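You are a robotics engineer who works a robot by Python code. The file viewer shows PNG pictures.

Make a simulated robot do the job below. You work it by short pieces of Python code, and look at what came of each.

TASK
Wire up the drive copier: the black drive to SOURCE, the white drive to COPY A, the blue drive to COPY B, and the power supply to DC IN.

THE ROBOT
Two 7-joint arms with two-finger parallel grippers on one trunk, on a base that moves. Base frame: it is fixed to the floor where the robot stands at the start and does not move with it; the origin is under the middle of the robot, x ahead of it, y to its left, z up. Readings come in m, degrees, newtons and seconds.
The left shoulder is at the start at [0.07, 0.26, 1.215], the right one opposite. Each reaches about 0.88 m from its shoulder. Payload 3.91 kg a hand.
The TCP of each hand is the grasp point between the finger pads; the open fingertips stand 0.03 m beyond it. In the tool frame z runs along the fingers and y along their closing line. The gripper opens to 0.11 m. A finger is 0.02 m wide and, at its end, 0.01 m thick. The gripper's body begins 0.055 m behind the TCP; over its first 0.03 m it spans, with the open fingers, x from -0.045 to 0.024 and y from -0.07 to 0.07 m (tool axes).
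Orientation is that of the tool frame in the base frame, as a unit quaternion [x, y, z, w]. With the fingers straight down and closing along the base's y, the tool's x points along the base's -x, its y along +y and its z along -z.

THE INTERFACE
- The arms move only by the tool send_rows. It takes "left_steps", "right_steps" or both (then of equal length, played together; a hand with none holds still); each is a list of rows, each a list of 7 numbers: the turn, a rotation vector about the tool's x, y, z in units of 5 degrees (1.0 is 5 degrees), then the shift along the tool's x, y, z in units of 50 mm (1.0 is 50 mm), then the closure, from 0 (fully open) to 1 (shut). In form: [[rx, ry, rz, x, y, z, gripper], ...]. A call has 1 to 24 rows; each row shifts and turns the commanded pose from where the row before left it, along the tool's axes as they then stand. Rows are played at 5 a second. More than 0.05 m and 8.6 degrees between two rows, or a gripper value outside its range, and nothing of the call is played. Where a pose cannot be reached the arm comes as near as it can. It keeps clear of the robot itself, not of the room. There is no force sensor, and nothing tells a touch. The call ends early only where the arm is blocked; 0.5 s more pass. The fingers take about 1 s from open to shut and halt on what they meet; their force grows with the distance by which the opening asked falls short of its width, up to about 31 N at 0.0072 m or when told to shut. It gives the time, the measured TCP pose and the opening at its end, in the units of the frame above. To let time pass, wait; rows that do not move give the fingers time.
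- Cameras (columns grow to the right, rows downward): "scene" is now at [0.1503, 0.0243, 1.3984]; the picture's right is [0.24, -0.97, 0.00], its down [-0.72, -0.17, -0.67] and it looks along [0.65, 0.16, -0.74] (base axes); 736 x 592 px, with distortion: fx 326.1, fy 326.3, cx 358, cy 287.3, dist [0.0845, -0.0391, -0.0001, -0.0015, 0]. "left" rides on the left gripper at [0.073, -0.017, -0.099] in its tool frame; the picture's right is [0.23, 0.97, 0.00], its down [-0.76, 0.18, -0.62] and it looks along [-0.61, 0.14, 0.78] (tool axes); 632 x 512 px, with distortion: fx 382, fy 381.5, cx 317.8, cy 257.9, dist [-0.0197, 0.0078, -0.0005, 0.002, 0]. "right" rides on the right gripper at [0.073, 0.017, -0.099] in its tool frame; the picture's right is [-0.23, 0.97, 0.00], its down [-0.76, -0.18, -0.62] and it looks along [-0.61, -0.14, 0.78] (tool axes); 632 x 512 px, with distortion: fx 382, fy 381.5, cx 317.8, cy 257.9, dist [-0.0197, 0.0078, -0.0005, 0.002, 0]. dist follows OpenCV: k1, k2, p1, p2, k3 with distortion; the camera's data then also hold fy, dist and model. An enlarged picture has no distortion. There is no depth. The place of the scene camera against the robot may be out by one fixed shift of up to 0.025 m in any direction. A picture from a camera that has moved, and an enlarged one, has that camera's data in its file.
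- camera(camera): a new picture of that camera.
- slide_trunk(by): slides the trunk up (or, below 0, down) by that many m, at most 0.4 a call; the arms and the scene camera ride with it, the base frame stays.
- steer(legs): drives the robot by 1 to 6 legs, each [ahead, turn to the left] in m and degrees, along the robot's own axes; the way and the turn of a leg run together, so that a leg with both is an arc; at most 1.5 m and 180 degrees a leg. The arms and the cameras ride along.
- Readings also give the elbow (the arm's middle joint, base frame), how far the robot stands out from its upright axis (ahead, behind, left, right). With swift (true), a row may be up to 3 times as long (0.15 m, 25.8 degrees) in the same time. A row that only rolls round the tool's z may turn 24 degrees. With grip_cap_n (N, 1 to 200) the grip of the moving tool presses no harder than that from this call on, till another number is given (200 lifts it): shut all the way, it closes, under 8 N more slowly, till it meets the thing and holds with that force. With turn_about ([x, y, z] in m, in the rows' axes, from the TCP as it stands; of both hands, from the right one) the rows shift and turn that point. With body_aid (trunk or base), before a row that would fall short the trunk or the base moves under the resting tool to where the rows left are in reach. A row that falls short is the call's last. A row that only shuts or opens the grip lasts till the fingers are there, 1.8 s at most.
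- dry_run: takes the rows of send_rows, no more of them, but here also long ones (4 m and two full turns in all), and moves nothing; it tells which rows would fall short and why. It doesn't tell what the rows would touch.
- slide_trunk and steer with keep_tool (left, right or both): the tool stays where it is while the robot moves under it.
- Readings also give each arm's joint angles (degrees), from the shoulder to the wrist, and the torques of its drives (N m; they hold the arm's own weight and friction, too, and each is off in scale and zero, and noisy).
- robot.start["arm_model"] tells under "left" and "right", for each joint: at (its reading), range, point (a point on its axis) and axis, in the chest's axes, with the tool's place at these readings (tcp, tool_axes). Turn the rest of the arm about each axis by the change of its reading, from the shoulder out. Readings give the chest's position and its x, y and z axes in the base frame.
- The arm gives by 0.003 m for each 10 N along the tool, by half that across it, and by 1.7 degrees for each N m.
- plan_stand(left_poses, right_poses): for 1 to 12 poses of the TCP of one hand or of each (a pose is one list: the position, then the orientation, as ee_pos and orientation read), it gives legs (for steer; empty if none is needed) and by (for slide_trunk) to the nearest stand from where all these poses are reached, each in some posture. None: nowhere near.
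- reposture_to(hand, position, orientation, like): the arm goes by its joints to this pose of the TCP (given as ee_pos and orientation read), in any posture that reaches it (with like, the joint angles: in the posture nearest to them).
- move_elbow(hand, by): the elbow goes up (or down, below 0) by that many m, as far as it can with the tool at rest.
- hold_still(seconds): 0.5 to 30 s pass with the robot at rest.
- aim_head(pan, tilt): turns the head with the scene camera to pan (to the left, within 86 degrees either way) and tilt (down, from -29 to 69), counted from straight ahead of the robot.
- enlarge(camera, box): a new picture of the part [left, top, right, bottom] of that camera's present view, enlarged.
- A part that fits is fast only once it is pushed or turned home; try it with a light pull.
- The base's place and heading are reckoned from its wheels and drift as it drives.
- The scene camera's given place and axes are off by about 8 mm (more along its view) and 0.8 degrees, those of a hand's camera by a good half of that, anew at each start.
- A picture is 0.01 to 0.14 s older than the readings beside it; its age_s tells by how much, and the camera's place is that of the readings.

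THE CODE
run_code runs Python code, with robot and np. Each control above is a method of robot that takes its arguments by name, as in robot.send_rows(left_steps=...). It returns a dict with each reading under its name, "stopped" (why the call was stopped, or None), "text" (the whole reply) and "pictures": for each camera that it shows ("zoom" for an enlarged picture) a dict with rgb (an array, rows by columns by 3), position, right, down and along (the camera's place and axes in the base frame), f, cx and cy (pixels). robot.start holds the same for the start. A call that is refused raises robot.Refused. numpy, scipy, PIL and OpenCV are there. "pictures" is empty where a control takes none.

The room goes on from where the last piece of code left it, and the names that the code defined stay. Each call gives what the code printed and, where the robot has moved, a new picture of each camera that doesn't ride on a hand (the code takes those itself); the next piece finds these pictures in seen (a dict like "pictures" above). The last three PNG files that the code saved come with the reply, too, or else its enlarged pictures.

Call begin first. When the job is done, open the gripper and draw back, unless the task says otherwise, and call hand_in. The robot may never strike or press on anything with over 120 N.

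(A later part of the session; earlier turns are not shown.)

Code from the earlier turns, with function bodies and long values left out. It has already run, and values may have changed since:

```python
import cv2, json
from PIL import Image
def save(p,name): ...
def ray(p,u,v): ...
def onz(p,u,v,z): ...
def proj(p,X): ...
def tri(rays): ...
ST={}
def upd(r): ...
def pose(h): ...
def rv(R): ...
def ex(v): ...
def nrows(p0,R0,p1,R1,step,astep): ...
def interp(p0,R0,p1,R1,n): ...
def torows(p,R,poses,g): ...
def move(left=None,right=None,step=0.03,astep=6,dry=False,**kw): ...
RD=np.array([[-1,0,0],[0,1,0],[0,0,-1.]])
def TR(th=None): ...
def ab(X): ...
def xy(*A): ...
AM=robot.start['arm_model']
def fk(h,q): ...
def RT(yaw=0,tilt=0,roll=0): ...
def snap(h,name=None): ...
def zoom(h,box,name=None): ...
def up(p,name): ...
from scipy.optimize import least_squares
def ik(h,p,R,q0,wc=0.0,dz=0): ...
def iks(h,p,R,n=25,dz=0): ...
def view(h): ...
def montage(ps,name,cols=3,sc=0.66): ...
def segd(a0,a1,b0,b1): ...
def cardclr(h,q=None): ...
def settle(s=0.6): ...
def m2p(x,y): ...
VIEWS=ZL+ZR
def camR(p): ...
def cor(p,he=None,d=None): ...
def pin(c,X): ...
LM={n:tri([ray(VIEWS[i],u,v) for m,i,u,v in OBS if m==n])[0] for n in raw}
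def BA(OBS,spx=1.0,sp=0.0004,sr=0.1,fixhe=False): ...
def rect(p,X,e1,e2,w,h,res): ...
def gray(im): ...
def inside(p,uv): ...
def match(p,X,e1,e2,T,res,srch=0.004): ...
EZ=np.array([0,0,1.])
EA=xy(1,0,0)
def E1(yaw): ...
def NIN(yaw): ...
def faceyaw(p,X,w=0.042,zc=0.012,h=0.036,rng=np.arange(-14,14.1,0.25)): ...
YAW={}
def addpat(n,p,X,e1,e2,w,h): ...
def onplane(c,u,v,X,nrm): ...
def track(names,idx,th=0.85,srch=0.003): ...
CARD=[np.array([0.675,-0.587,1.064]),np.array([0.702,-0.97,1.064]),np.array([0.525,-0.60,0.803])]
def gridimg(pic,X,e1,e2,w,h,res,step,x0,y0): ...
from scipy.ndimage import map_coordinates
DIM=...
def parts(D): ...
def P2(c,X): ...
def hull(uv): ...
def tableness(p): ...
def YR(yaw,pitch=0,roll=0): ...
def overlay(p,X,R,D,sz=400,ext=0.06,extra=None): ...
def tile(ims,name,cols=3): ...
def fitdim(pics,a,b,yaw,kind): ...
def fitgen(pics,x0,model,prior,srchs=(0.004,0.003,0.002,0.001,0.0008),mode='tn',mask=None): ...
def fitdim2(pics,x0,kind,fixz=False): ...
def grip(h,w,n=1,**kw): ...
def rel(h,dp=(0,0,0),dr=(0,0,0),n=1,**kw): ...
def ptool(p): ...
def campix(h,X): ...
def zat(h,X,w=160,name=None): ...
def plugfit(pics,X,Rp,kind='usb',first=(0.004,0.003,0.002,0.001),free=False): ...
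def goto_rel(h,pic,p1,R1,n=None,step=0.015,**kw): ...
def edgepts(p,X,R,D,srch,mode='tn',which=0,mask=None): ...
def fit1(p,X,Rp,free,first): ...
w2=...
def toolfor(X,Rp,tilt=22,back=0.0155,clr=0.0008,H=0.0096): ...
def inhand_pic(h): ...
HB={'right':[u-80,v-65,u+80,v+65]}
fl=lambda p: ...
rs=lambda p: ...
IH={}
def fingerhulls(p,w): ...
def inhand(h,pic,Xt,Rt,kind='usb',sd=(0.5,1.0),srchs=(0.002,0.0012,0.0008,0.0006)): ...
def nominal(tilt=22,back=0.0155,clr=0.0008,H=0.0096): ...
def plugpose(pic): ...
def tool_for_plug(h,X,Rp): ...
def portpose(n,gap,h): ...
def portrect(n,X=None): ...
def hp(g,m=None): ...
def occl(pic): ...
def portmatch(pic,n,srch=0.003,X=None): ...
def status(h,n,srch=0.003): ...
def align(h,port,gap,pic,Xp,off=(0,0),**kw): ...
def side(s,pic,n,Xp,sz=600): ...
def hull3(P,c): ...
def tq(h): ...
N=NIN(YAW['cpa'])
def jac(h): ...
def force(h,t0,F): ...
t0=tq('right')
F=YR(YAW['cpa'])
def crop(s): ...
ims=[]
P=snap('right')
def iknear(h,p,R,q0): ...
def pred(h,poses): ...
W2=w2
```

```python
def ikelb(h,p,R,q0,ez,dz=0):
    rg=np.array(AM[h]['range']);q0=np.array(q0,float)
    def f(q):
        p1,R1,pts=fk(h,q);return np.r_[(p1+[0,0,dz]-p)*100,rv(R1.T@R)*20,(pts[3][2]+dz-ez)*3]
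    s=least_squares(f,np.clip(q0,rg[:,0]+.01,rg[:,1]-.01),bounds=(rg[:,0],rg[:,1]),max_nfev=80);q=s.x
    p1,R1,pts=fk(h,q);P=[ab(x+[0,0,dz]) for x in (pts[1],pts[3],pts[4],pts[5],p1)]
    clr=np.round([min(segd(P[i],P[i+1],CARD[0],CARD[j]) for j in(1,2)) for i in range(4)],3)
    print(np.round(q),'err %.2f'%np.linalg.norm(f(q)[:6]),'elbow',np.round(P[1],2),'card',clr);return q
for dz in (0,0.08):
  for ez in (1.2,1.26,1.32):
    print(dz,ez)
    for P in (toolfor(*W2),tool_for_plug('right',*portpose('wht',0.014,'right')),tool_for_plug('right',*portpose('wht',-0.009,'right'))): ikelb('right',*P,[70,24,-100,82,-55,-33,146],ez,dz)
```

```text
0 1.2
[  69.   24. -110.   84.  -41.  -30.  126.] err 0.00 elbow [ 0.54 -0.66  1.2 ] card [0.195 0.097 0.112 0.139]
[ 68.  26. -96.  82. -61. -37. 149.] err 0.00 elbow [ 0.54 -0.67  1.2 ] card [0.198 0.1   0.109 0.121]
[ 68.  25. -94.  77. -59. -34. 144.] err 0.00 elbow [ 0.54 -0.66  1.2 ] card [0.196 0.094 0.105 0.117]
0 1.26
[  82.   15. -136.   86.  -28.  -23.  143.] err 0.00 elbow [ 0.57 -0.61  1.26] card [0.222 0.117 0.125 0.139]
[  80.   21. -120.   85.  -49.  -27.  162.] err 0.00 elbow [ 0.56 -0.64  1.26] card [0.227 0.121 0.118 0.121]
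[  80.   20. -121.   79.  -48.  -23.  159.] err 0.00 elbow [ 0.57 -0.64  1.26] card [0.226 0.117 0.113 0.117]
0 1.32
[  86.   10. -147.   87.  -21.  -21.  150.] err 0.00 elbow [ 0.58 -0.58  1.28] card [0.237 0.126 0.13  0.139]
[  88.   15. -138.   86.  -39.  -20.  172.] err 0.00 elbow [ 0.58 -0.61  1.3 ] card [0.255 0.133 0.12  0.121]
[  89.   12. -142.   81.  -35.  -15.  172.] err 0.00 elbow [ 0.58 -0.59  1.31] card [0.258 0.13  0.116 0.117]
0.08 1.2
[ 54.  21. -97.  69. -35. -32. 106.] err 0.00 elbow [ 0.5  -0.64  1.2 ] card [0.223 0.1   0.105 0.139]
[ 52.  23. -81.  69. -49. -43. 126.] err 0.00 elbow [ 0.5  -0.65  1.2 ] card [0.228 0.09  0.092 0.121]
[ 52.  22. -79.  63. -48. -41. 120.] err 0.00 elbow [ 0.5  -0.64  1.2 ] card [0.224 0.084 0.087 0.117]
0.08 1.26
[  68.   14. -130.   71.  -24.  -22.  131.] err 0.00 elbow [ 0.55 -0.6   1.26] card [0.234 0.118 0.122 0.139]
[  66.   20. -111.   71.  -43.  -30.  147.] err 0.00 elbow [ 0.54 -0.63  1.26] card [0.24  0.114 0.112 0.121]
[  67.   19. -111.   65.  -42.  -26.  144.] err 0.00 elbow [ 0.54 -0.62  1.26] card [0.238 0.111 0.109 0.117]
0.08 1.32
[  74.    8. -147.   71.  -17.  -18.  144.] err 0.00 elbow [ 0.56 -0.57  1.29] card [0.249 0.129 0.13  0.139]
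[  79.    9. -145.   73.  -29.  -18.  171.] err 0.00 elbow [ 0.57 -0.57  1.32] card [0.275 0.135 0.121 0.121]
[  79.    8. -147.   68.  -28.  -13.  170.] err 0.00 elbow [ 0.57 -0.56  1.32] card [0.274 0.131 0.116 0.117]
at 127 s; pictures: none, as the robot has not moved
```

```python
YOFF={'right':0.0017,'left':0.0}
def gpose(h,X,Rp,kind='usb',**kw):
    p,R=toolfor(X,Rp,H=DIM[kind]['H'],**kw);return p-R[:,1]*YOFF[h],R
def look(h,PL,kind,first):
    z=zat(h,PL[0]-0.012*PL[1][:,0]);PL=plugfit([z],*PL,kind,first=first);return z,PL,overlay(z,*PL,DIM[kind])
def hover(h,PL,kind='usb',first=(0.004,0.003,0.002,0.001),hz=0.035,**kw):
    p,R=gpose(h,*PL,kind,**kw);move(**{h:(p+hz*EZ,R)});settle();print(ST[h+'_joint angles'],cardclr(h));return look(h,PL,kind,first)
def descend(h,z,PL,kind='usb',**kw):
    first=(0.002,0.001) if kind=='usb' else None
    p,R=gpose(h,*PL,kind,**kw);goto_rel(h,z,p+0.012*EZ,R);settle();z,PL,o1=look(h,PL,kind,first)
    p,R=gpose(h,*PL,kind,**kw);goto_rel(h,z,p,R,n=3);settle();z,PL,o2=look(h,PL,kind,first)
    p,R=gpose(h,*PL,kind,**kw);print('off',PL[1].T@(ptool(z)[0]-p)*1e3,np.degrees(rv(ptool(z)[1]@R.T)));return z,PL,[o1,o2]
def take(h,z,PL,kind='usb',lift=0.04):
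    o,R=ptool(z);Xt=R.T@(PL[0]-o);Rt=R.T@PL[1]
    pitch=np.arctan2(Rt[2,0],-Rt[0,0]);Rt=(ex([0,-pitch,0])@RD).T;Xt[1]=YOFF[h]
    grip(h,DIM[kind]['W']+0.006);grip(h,0.0);settle(0.5)
    if h not in HB: u,v=campix(h,PL[0]-0.006*PL[1][:,0]);HB[h]=[u-80,v-65,u+80,v+65]
    g0=inhand_pic(h);rel(h,EZ*0.015,n=3);rel(h,EZ*(lift-0.015),n=3);settle();g1=inhand_pic(h)
    return g0,g1,inhand(h,g1,Xt,Rt,kind)
r=upd(robot.slide_trunk(by=0.05,keep_tool='both'))
move(right=(xy(0.73,-0.37,0.92),RT(5,20)))
r=upd(robot.move_elbow(hand='right',by=0.02));print(ST['right_joint angles'],ab(ST['right_elbow']))
grip('right',0.04)
z,W2,o=hover('right',W2);print(ab(ST['right_elbow']))
tile([o],'m.png',1)
```

```text
right at [ 0.8022 -0.1632  0.9208] err mm [ 0.1546 -0.3407  0.8   ] deg 0.76 w 0.036
[79.5, 9.2, -120.8, 78.1, -47.1, -22.1, 153.4] [ 0.5786 -0.5648  1.3059]
right width 0.04
right at [ 0.7941 -0.2308  0.8675] err mm [ 0.8034 -0.2369  0.3887] deg 0.28 w 0.04
[74.8, 19.4, -124.6, 83.0, -33.4, -25.7, 133.5] [0.242 0.114 0.139]
n [45] med|r| mm 0.201
n [57] med|r| mm 0.126
plug [ 728.89   -422.9794   17.9218    0.0001   -0.        0.    ]
[ 0.5586 -0.6344  1.2717]
at 133 s; pictures: scene, m.png
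```

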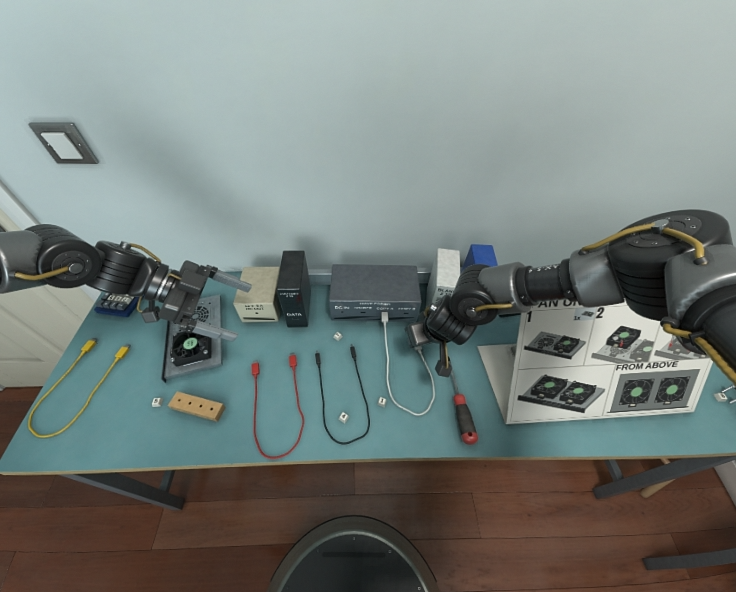

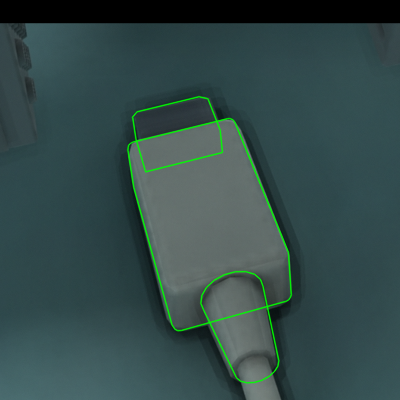

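```python
z,W2,os_=descend('right',z,W2);print(cardclr('right'))
g0,g1,o=take('right',z,W2)
tile([crop(g0),crop(g1),cv2.resize(np.ascontiguousarray(o),(632,512))],'m.png',2);print(IH['right'][0])
```

```text
n [43] med|r| mm 0.116
n [55] med|r| mm 0.083
plug [ 728.0865 -422.1435   17.8354    0.0001   -0.        0.    ]
n [41] med|r| mm 0.105
n [54] med|r| mm 0.084
plug [ 729.3698 -424.0264   17.8889    0.0001   -0.        0.    ]
off [-0.434  -0.4906  0.6372] [ 0.0487  0.2041 -0.2167]
[0.221 0.103 0.135]
right width 0.023
right width 0.016
n [30] med|r| mm 0.052
in hand shift [ 0.0962 -0.003   0.0899  0.0121 -0.3001  0.0395]
[-0.0148  0.0017  0.0362]
at 140 s; pictures: scene, m.png
```

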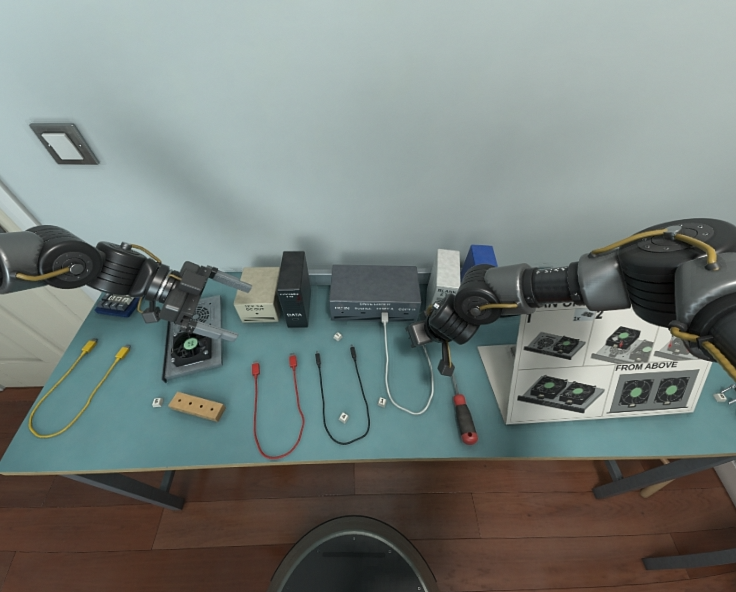

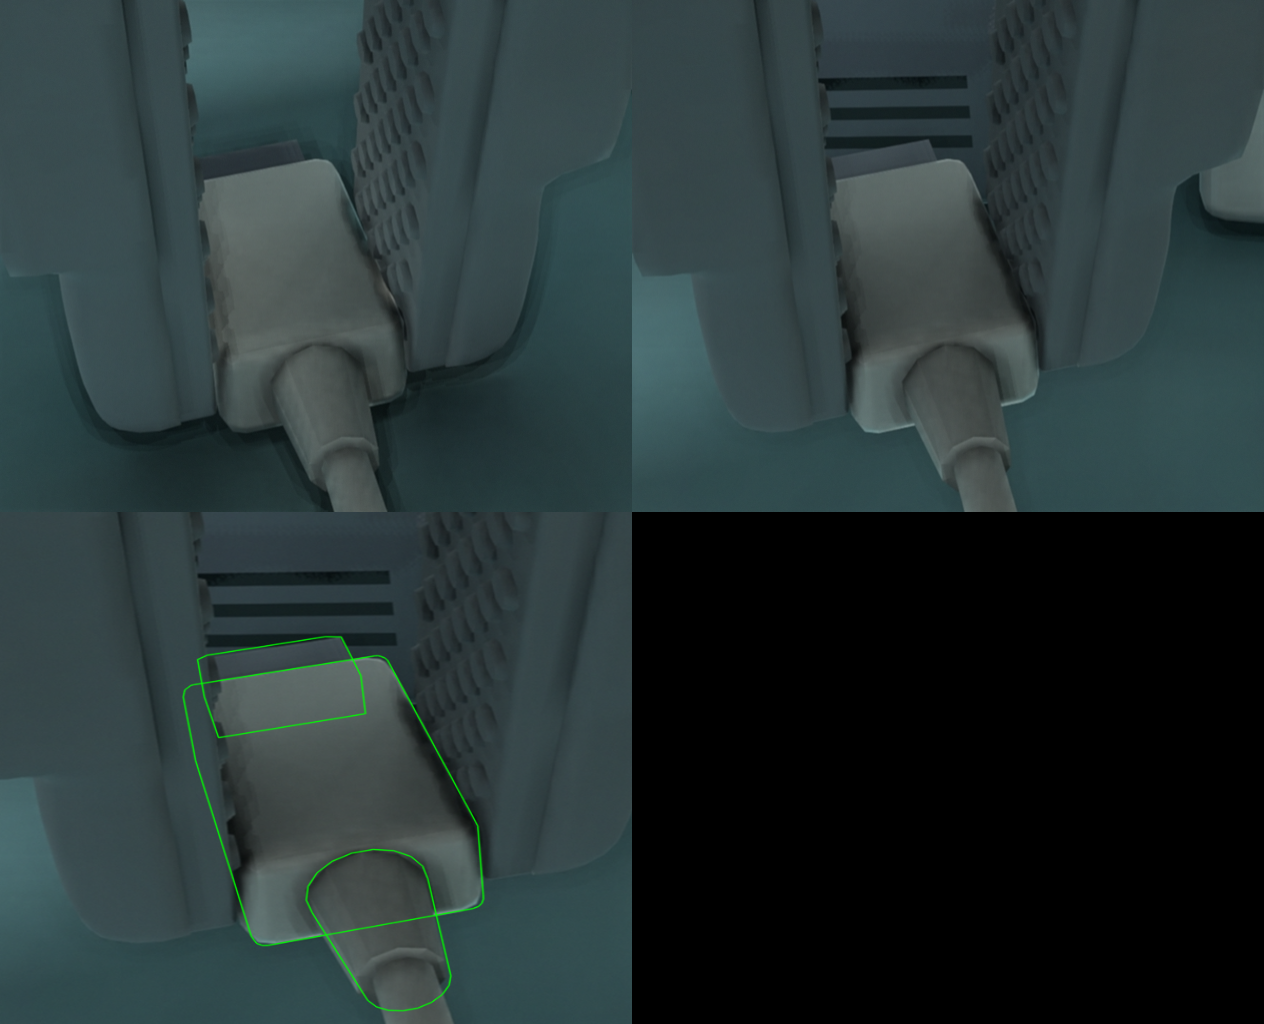

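```python
def side(hs,pic,n,Xp,sz=600,w=60):
    s=zat(hs,Xp-0.008*NIN(YAW[n]),w)
    h=pic['hand'];X,R=plugpose(pic);D=DIM[IH[h][2]]
    c=cor(s);pr=portrect(n,Xp);pts=np.concatenate([a+(b-a)*np.linspace(0,1,12)[:,None] for a,b in zip(pr,np.roll(pr,-1,0))])
    g=gray(np.asarray(s['rgb']).astype(np.uint8));g=cv2.GaussianBlur(g,(0,0),0.8)-cv2.GaussianBlur(g,(0,0),2.5);U=pin(c,pts)
    sc=c['f']/((Xp-c['position'])@c['along']);k=int(0.006*sc);rr=np.arange(-k,k+.1,1.0)
    M=np.array([[np.clip(map_coordinates(g,(U+[i,j]).T[::-1],order=1),-2,2).mean() for i in rr] for j in rr]);j,i=np.unravel_index(M.argmax(),M.shape)
    s2=dict(s);s2['cx']+=rr[i];s2['cy']+=rr[j];print('side shift mm',rr[i]/sc*1e3,rr[j]/sc*1e3)
    return overlay(s2,X,R,D,sz,0.06,[pr]),s
goto_rel('right',g1,*tool_for_plug('right',*portpose('wht',0.028,'right')));settle();print(ST['right_joint angles'],cardclr('right'))
pic,Xp,e,o1=status('right','wht');align('right','wht',0.012,pic,Xp);settle()
pic,Xp,e,o2=status('right','wht');align('right','wht',0.006,pic,Xp);settle()
pic,Xp,e,o3=status('right','wht');o4,s=side('left',pic,'wht',Xp)
tile([o1,o2,o3,o4],'m.png',2);print(cardclr('right'))
```

```text
[70.6, 21.7, -113.1, 79.3, -47.6, -32.0, 154.0] [0.234 0.103 0.124]
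wht score 0.95 port seen off [-0.      0.7841  0.3386] tip-port mm [-28.1456   0.0236   0.7216] ang [-0.1362  0.0756  0.2035]
wht score 0.92 port seen off [ 0.      0.6953 -0.0068] tip-port mm [-10.8501  -0.4773  -0.7734] ang [-0.1077  0.1302 -0.2214]
wht score 0.87 port seen off [0.     0.7697 0.1135] tip-port mm [-6.3521  0.3629  0.2665] ang [-0.1913  0.0742 -0.2117]
side shift mm -4.742833284481632 4.742833284481632
[0.232 0.095 0.122]
at 146 s; pictures: scene, m.png
```

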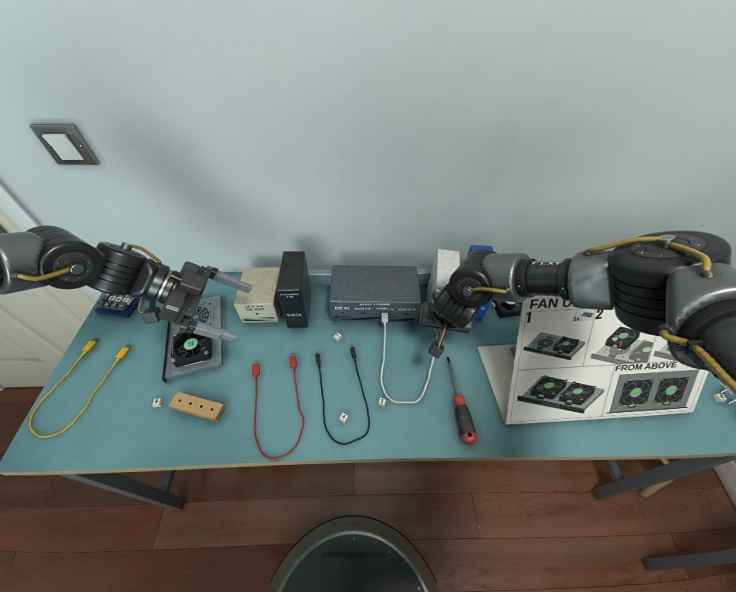

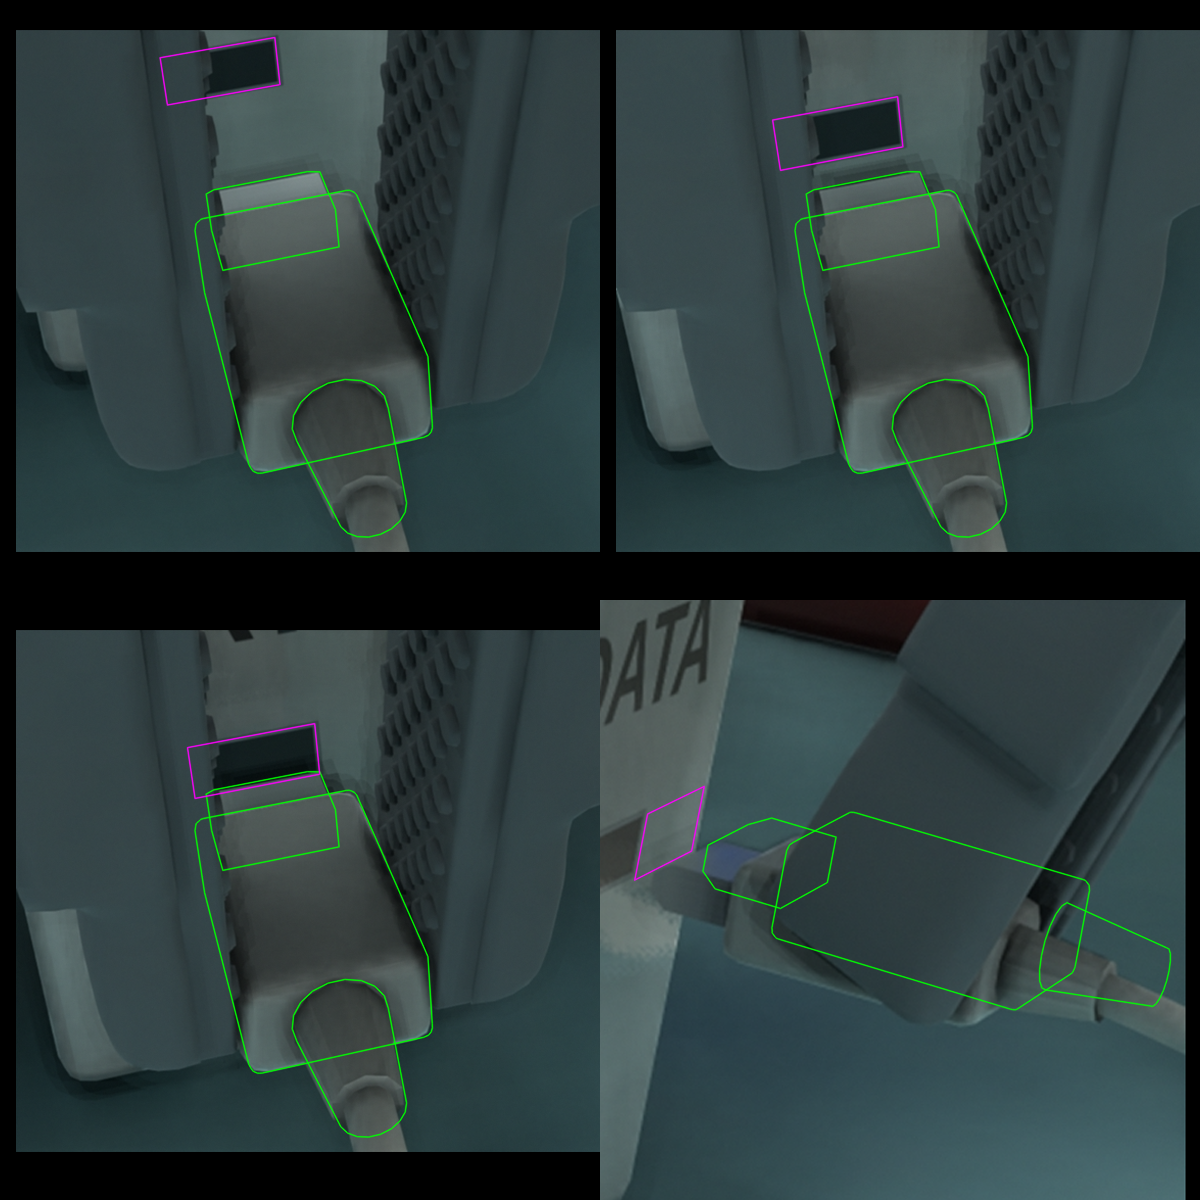

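```python
T0={}
def step(h,n,d,hs=None,w=60,dl=0,dz=0):
    F=YR(YAW[n]);rel(h,d*F[:,0]+dl*F[:,1]+dz*EZ,n=max(2,int(abs(d)/0.002)));settle(0.5)
    pic=inhand_pic(h);X,R=plugpose(pic);f=force(h,T0[h],F);g=F.T@(X-LM[n])*1e3
    print('step %.1f'%(d*1e3),'shoulder',np.round(g,1),'force',np.round(f,1))
    im=crop(zat(hs,LM[n]-0.008*F[:,0],w)) if hs else None
    return g,f,im,crop(pic)
T0['right']=tq('right');ims=[]
for d,dl in ((0.004,-0.0003),(0.004,0),(0.003,0),(0.003,0)):
    g,f,im,own=step('right','wht',d,'left',50,dl=dl);ims.append(im)
    if f[0]>9: break
tile(ims,'m.png',2);tile([own],'r.png',1)
```

```text
step 4.0 shoulder [-11.5  -0.1  -0.6] force [ 0.2  0.2 -0.6]
step 4.0 shoulder [-7.3  1.2  0.4] force [1.3 0.9 1.4]
step 3.0 shoulder [-5.9  0.3  1.1] force [3.7 0.9 1. ]
step 3.0 shoulder [-3.7  1.1  0.1] force [6.8 0.7 1.4]
at 151 s; pictures: scene, m.png, r.png
```

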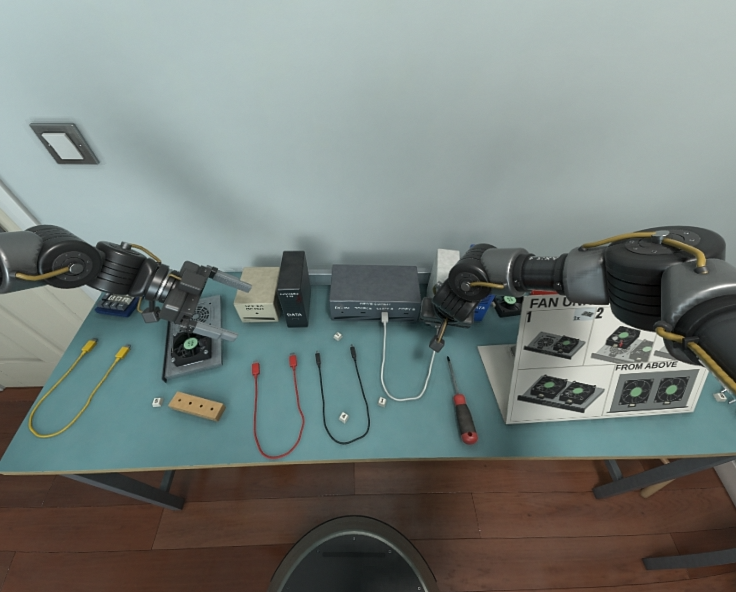

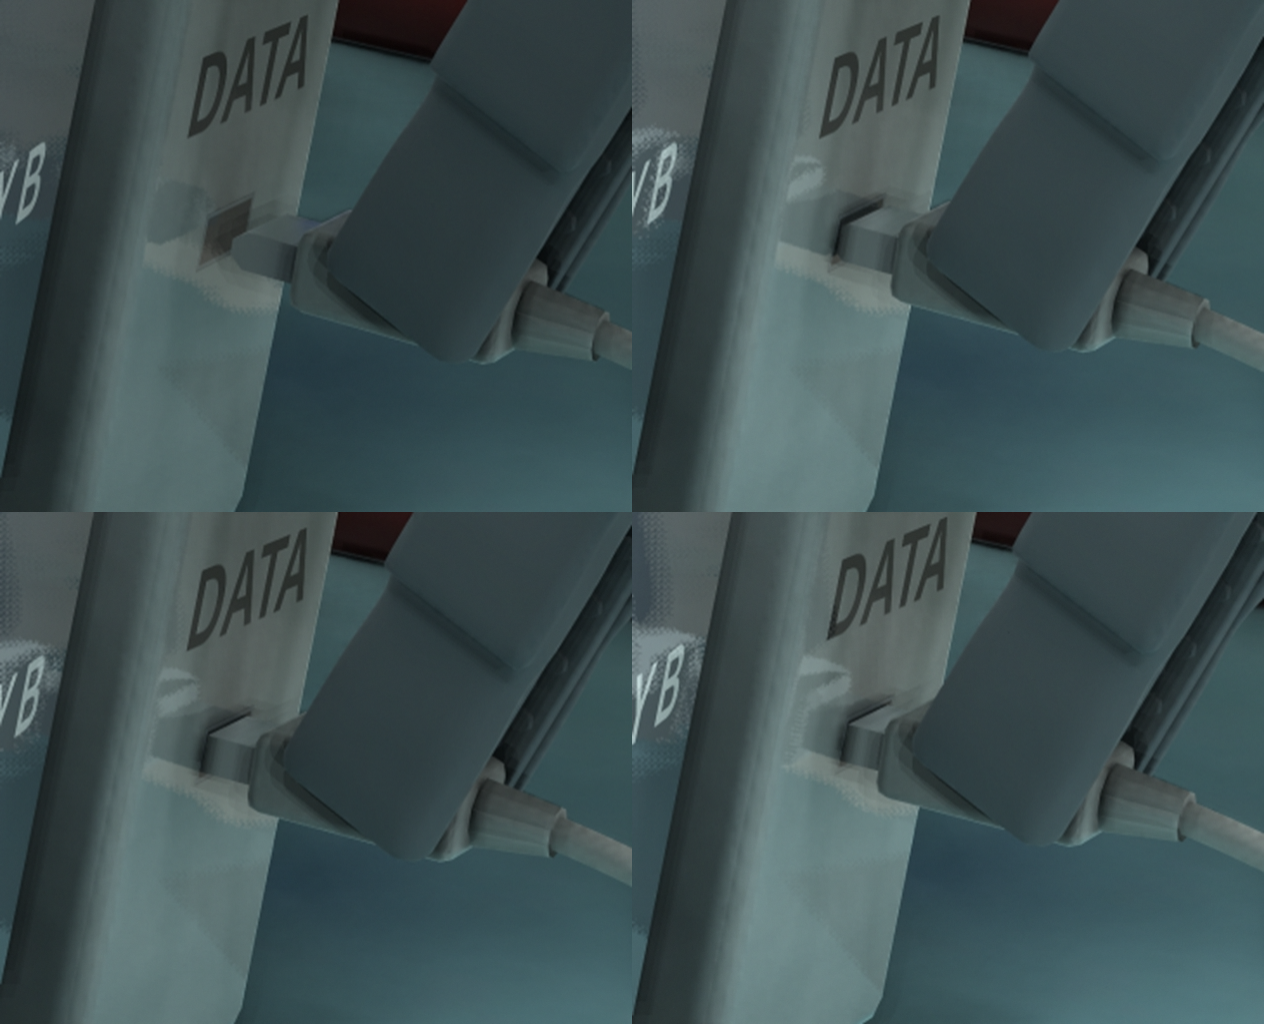

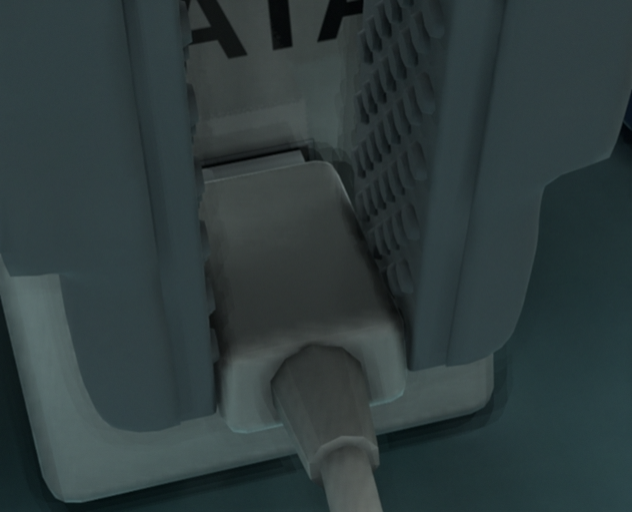

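```python
ims=[]
for d in (0.003,0.002,0.002,0.0015,0.0015,0.0015):
    g,f,im,own=step('right','wht',d,'left',50);ims.append(im)
    if f[0]>13: break
tile(ims[-4:],'m.png',2);tile([own],'r.png',1)
```

```text
step 3.0 shoulder [-1.3  2.  -0.3] force [8.7 0.6 1. ]
step 2.0 shoulder [-2.   1.7 -0.3] force [8.9 1.  0.6]
step 2.0 shoulder [1.  0.9 0.7] force [9.1 0.3 0.8]
step 1.5 shoulder [2.6 1.3 0.2] force [8.7 0.1 1.2]
step 1.5 shoulder [3.6 1.9 0.2] force [ 9.1  0.4 -1.4]
step 1.5 shoulder [ 6.1  2.2 -1.2] force [ 9.   1.1 -1.2]
at 158 s; pictures: scene, m.png, r.png
```

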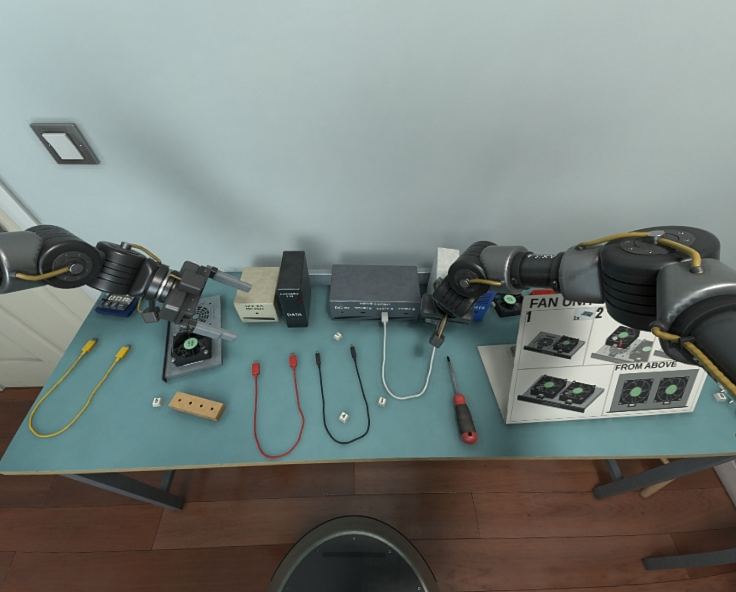

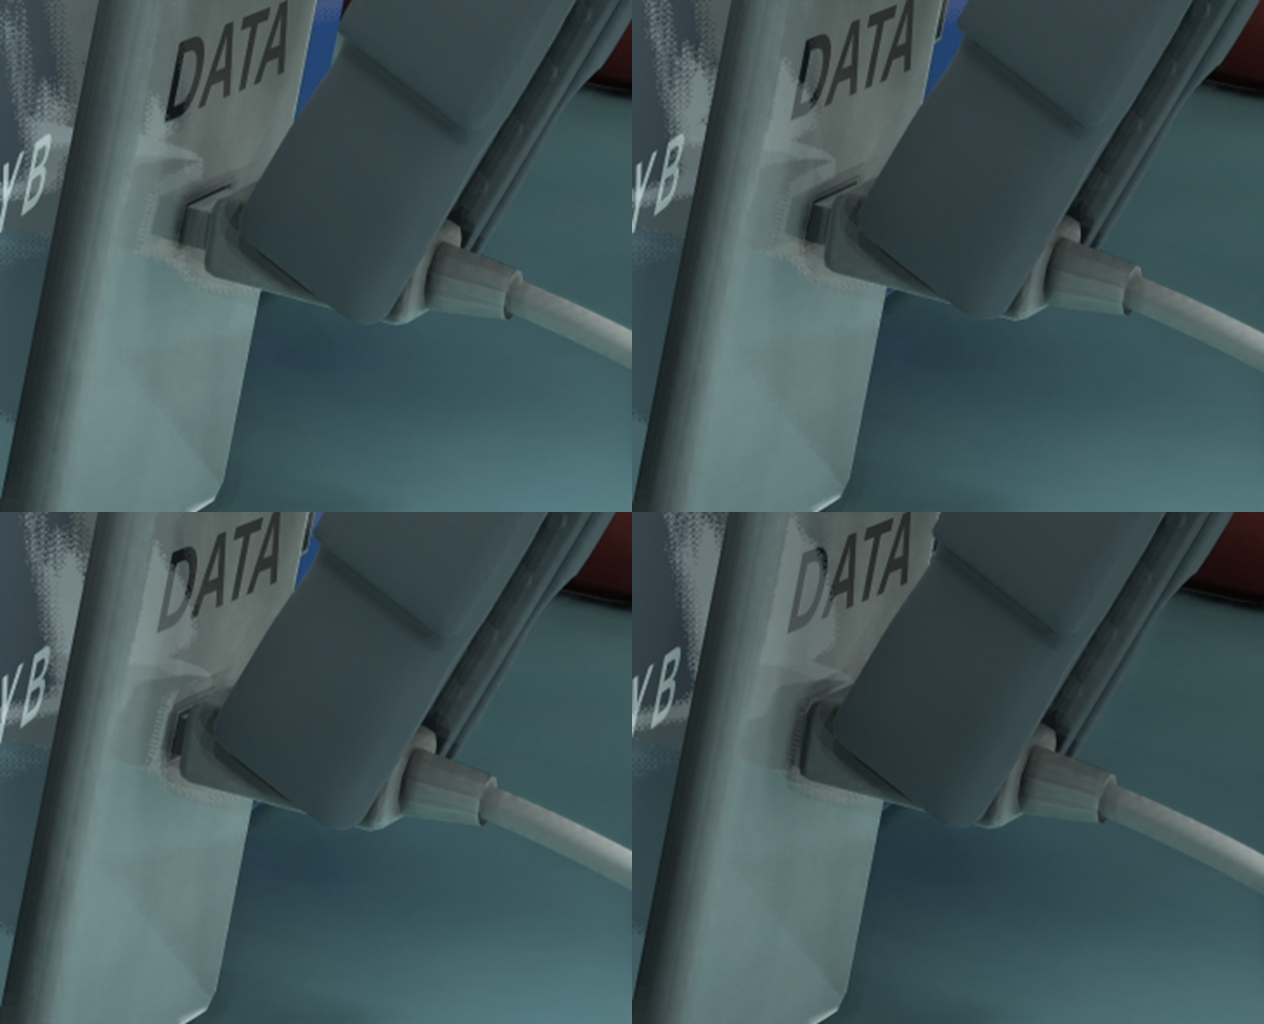

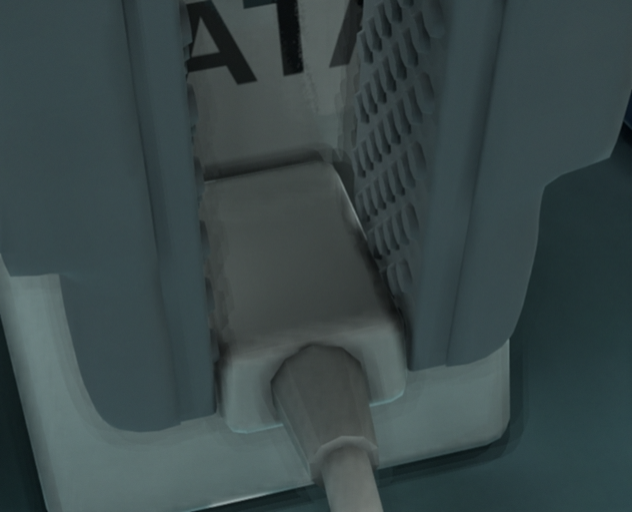

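```python
ims=[]
for d in (0.0015,0.0015,0.0015,0.0015):
    g,f,im,own=step('right','wht',d,'left',50);ims.append(im)
    if f[0]>15: break
tile(ims[-4:],'m.png',2);tile([own],'r.png',1)
```

```text
step 1.5 shoulder [ 6.1  2.2 -1.1] force [11.1  0.8 -1.8]
step 1.5 shoulder [7.5 1.8 0.1] force [10.5  0.3 -0.6]
step 1.5 shoulder [9.6 1.7 0.3] force [ 9.3  0.1 -0.1]
step 1.5 shoulder [9.7 1.6 0.3] force [11.4  0.2 -1.5]
at 162 s; pictures: scene, m.png, r.png
```

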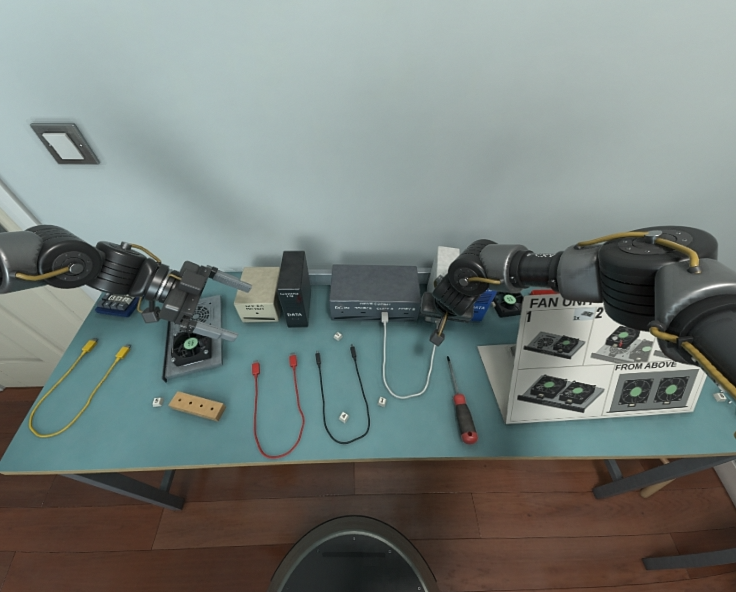

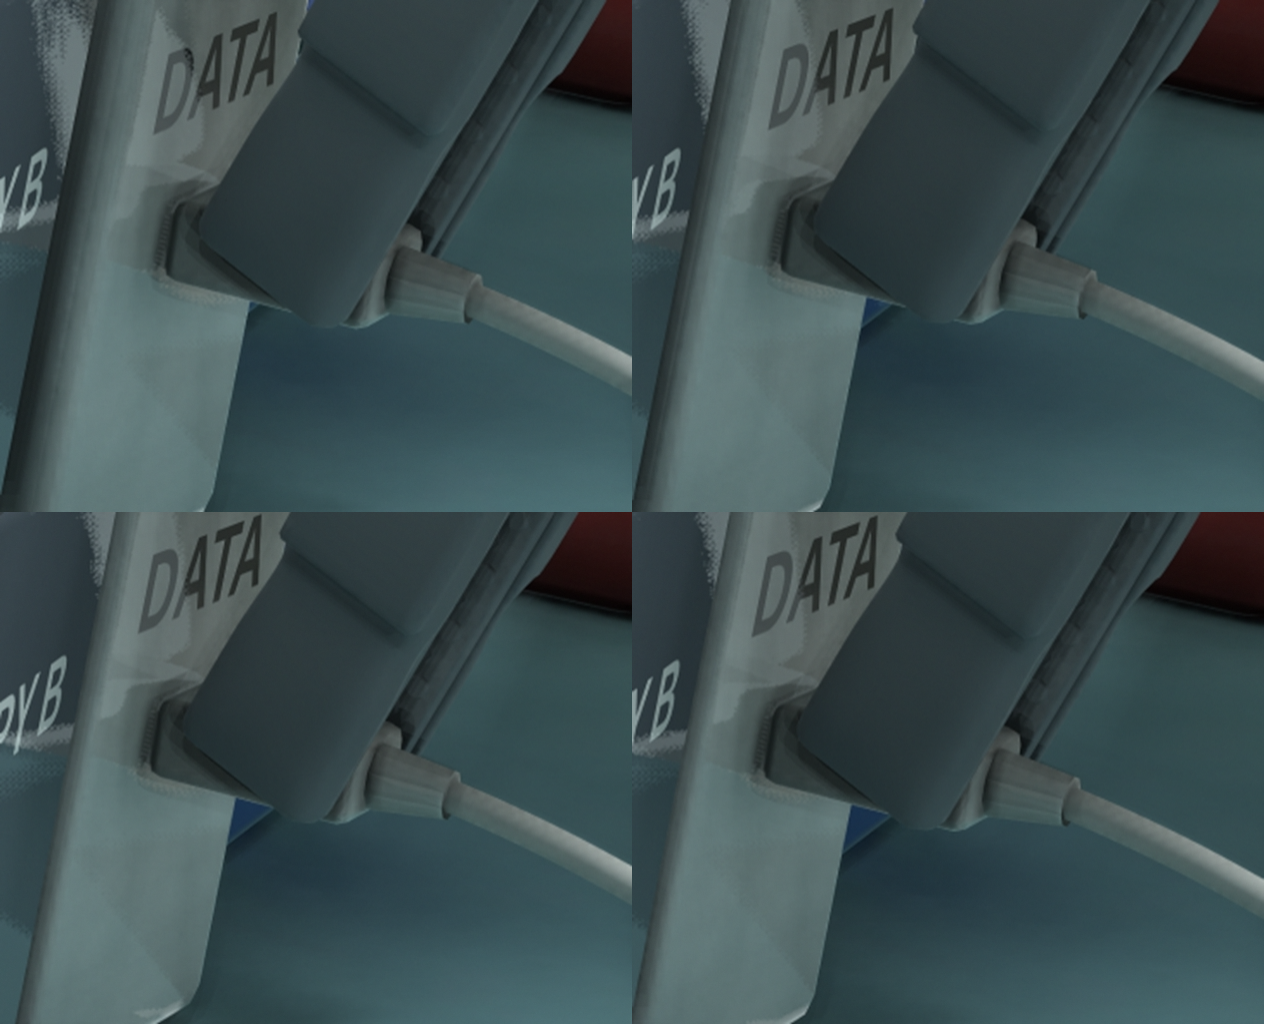

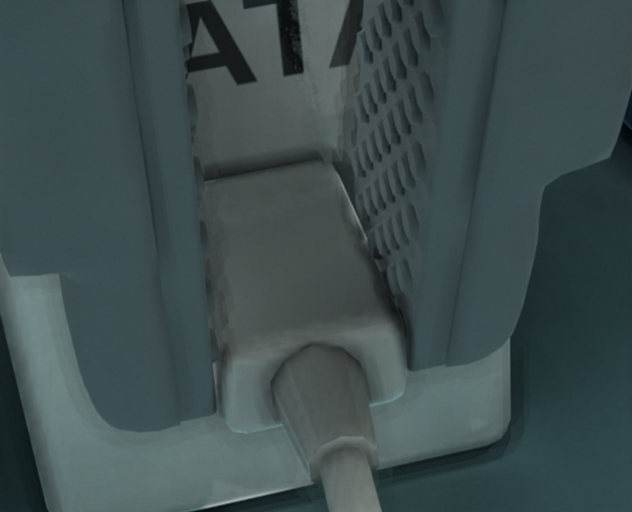

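```python
ims=[]
for d in (-0.004,-0.002,-0.0015):
    g,f,im,own=step('right','wht',d,'left',50)
    if f[0]<-3: break
ims+=[im,own]
for d in (0.005,-0.0025):
    g,f,im,own=step('right','wht',d,'left',50)
def release(h,n):
    N=NIN(YAW[n]);w=DIM[IH[h][2]]['W'];grip(h,w+0.018);IH.pop(h)
    rel(h,-0.01*N+0.01*EZ,n=2);rel(h,-0.025*N+0.04*EZ,n=3);settle()
rel_back=release('right','wht')
ims.append(crop(zat('left',LM['wht'],50)));ims.append(crop(zat('right',LM['wht'],120)))
tile(ims,'m.png',2);print(cardclr('right'))
```

```text
step -4.0 shoulder [10.6  1.1  0.2] force [ 3.4 -0.2  2.3]
step -2.0 shoulder [9.  1.1 0.7] force [-0.5 -2.4  1.9]
step -1.5 shoulder [9.1 1.1 0.7] force [-2.5 -3.2  2.4]
step 5.0 shoulder [10.1  1.6  0.6] force [ 7.1 -1.2  0.5]
step -2.5 shoulder [ 9.8  0.8 -0.1] force [ 3.7 -1.2 -0.3]
right width 0.035
[0.256 0.118 0.119]
at 171 s; pictures: scene, m.png
```

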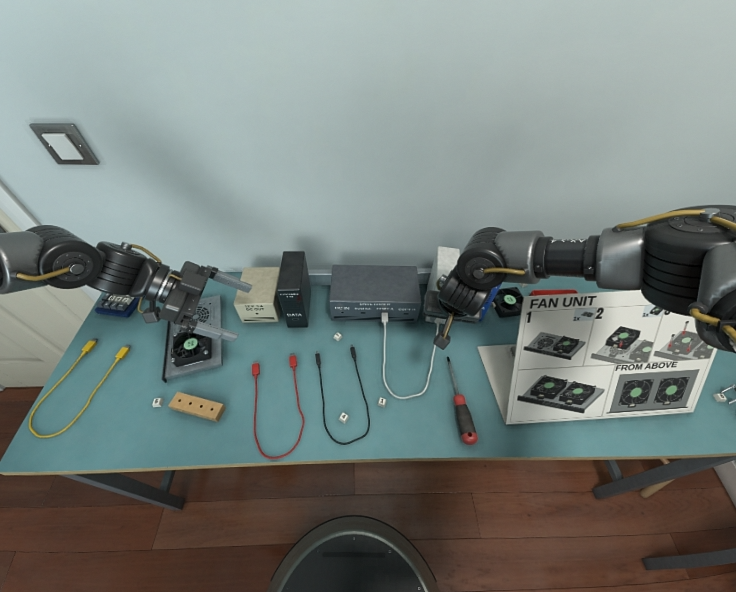

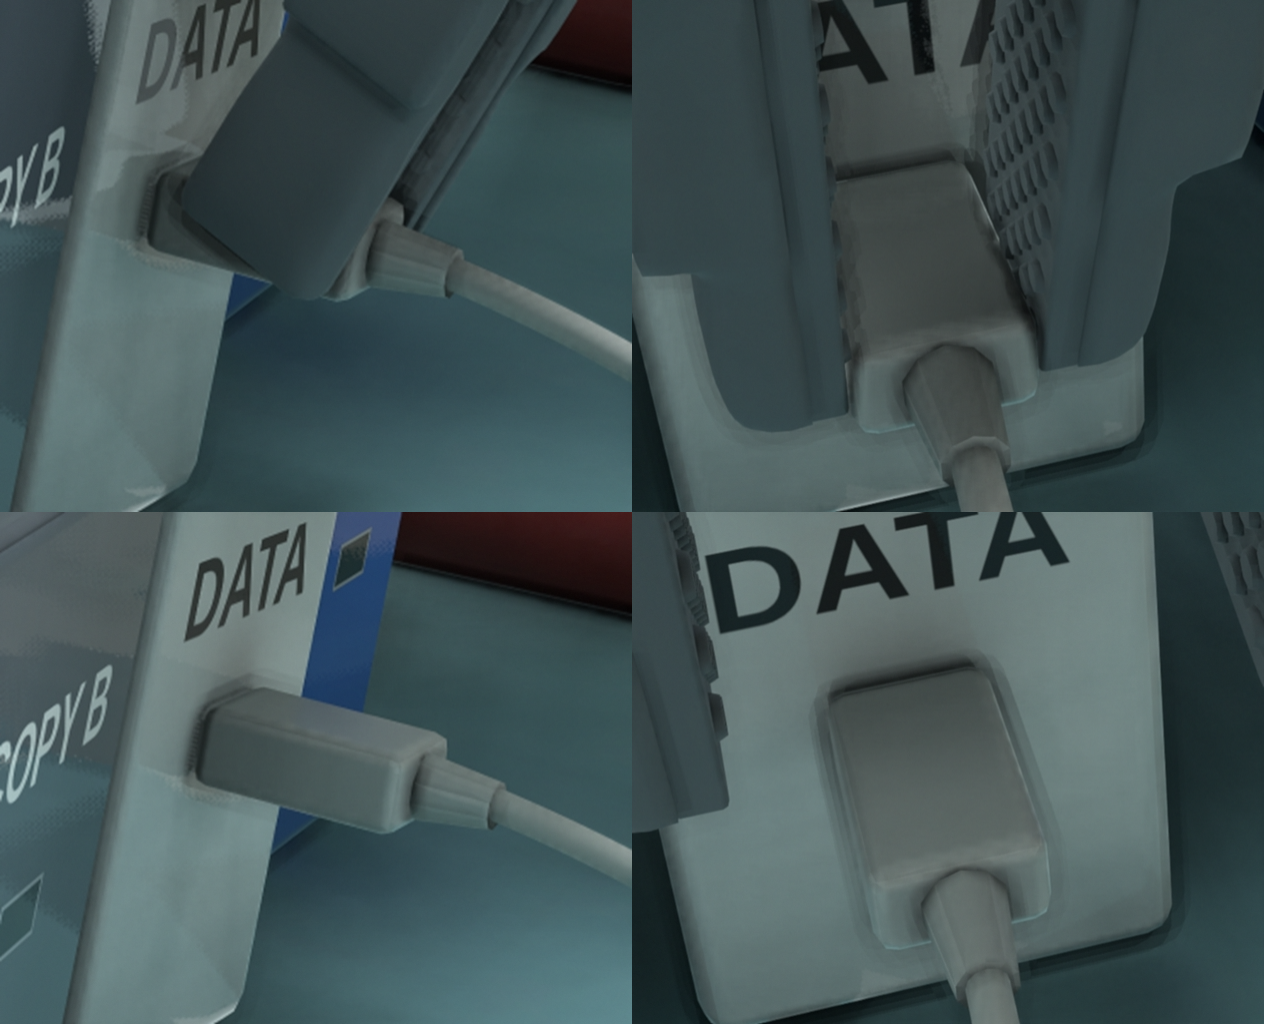

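```python
p,R,pts=fk('right',ST['right_joint angles']);w6=pts[5];print(ab(w6),ab(pts[4]),ab(pts[3]))
zw=zat('left',w6-[0,0,0.02],170)
im=gridimg(zw,w6,-EA,-EZ,0.24,0.2,0.0003,0.02,0,0);Image.fromarray(im).save('m.png')
sc=robot.camera(camera='scene')['pictures']['scene'];sc['hand']='scene';u,v=proj(cor(sc),w6)[0]
zsw=zoom('scene',[u-60,v-60,u+110,v+76]);c=cor(zsw)
im=gridimg(zsw,w6+0.04*c['right'],c['right'],c['down'],0.24,0.2,0.0003,0.02,0.04,0);Image.fromarray(im).save('l.png')
print(ab(c['right']),ab(c['down']))
```

```text
[ 0.6606 -0.4652  1.1019] [ 0.6671 -0.4816  1.1774] [ 0.554  -0.6545  1.2876]
[-0.0013 -1.      0.0056] [-0.7672 -0.0026 -0.6414]
at 171 s; pictures: m.png, l.png
```

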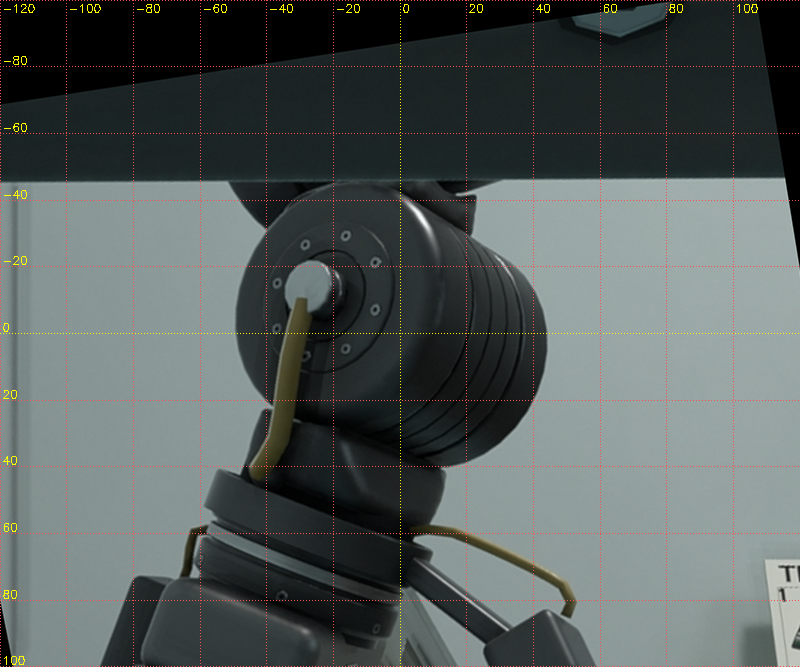

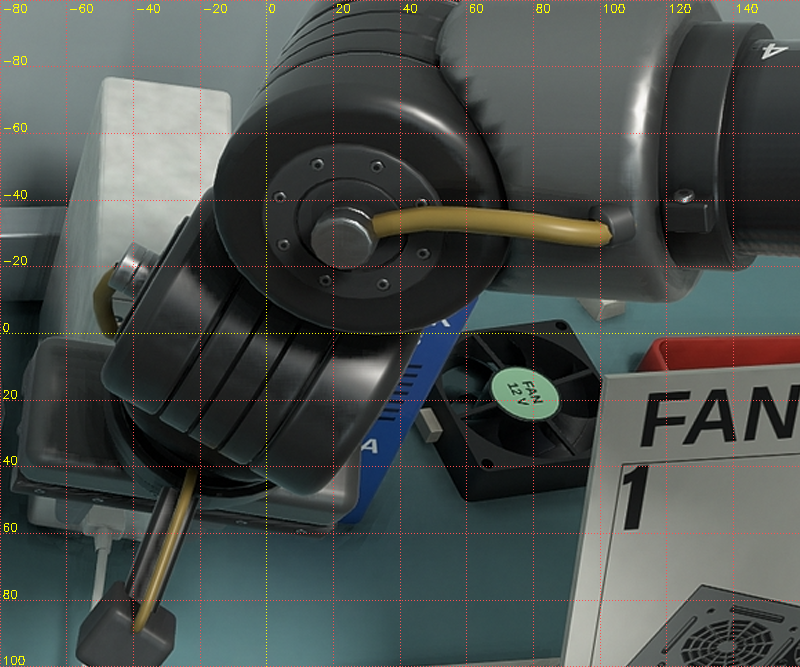

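```python
FL=ex([0,0,np.pi])
def toolfor(X,Rp,tilt=22,back=0.0155,clr=0.0008,H=0.0096,flip=False):
    R=Rp@ex([0,-np.radians(tilt),0])@RD
    F=X+Rp@[-back,0,-H/2+clr+0.01*np.sin(np.radians(tilt))]
    return F-0.03*R[:,2],(R@FL if flip else R)
GF=dict(tilt=6,back=0.021,flip=True)
class Virt:
    def __init__(s,a,b,hd,z): s.v=(a,b,hd,z)
    def __enter__(s):
        s.o=(ST['chest position'],ST['chest axes']);a,b,hd,z=s.v;ST['chest position']=xy(a,b,z);ST['chest axes']=YR(hd).T
    def __exit__(s,*a): ST['chest position'],ST['chest axes']=s.o
def clr4(h,q):
    p1,R1,pts=fk(h,q);P=[ab(x) for x in (pts[1],pts[3],pts[4],pts[5],p1)]
    return np.round([min(segd(P[i],P[i+1],CARD[0],CARD[j]) for j in(1,2)) for i in range(4)],3)
def test(h,P,name='',q0=None):
    q0=q0 or [70,20,-105,80,-50,-25,140 if P[1][:,0]@EA<0 else -40]
    q,e,m=ik(h,*P,q0,0.1);print('  ',name,h,np.round(q),'err %.2f'%e,'m',round(m),'elb',np.round(ab(fk(h,q)[2][3]),2),clr4(h,q));return q
R1=plugfit([VIEWS[i] for i in (0,1,5,7)],xy(0.664,-0.032,0.804),YR(11),first=(0.006,0.004,0.003,0.002,0.001))
R2=plugfit([VIEWS[i] for i in (0,1,3,4,5,7)],xy(0.684,-0.110,0.804),YR(13),first=(0.002,0.001))
print(ab(ST['chest position']))
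def PP(n,gap,dz=0): return LM[n]-NIN(YAW[n])*(gap+0.0092)+dz*EZ,YR(YAW[n])
for a,zc in ((0.14,1.33),(0.19,1.33),(0.19,1.38)):
  for hd in (18,):
    with Virt(a,-0.27,hd,zc):
        print(a,zc,hd);test('left',toolfor(*R1),'r1');test('right',toolfor(*R2,**GF),'r2')
        test('left',toolfor(xy(0.62,0.04,1.05),YR(0,10)),'hi');test('right',toolfor(xy(0.62,-0.14,1.05),YR(0),**GF),'hi')
  for hd in (-10,-16):
    with Virt(a,-0.27,hd,zc):
        print(a,zc,hd);test('left',toolfor(*PP('cpb',-0.012)),'cpb');test('right',toolfor(*PP('blu',-0.02),**GF),'blu')
```

```text
Traceback (most recent call last):
  File "code53", line 19, in <module>
    R1=plugfit([VIEWS[i] for i in (0,1,5,7)],xy(0.664,-0.032,0.804),YR(11),first=(0.006,0.004,0.003,0.002,0.001))
  File "code30", line 23, in plugfit
    if first: x=fitgen(pics,x,model,pr,first,'tn')
                ~~~~~~^^^^^^^^^^^^^^^^^^^^^^^^^^^^
  File "code27", line 14, in fitgen
    s=least_squares(f,x,loss='soft_l1',f_scale=sr*1e3/6,x_scale=1.0,max_nfev=40);x=s.x
  File "code27", line 13, in f
    return np.r_[np.concatenate(r),prior(x)]
                 ~~~~~~~~~~~~~~^^^
ValueError: need at least one array to concatenate
at 171 s; pictures: none, as the robot has not moved
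```

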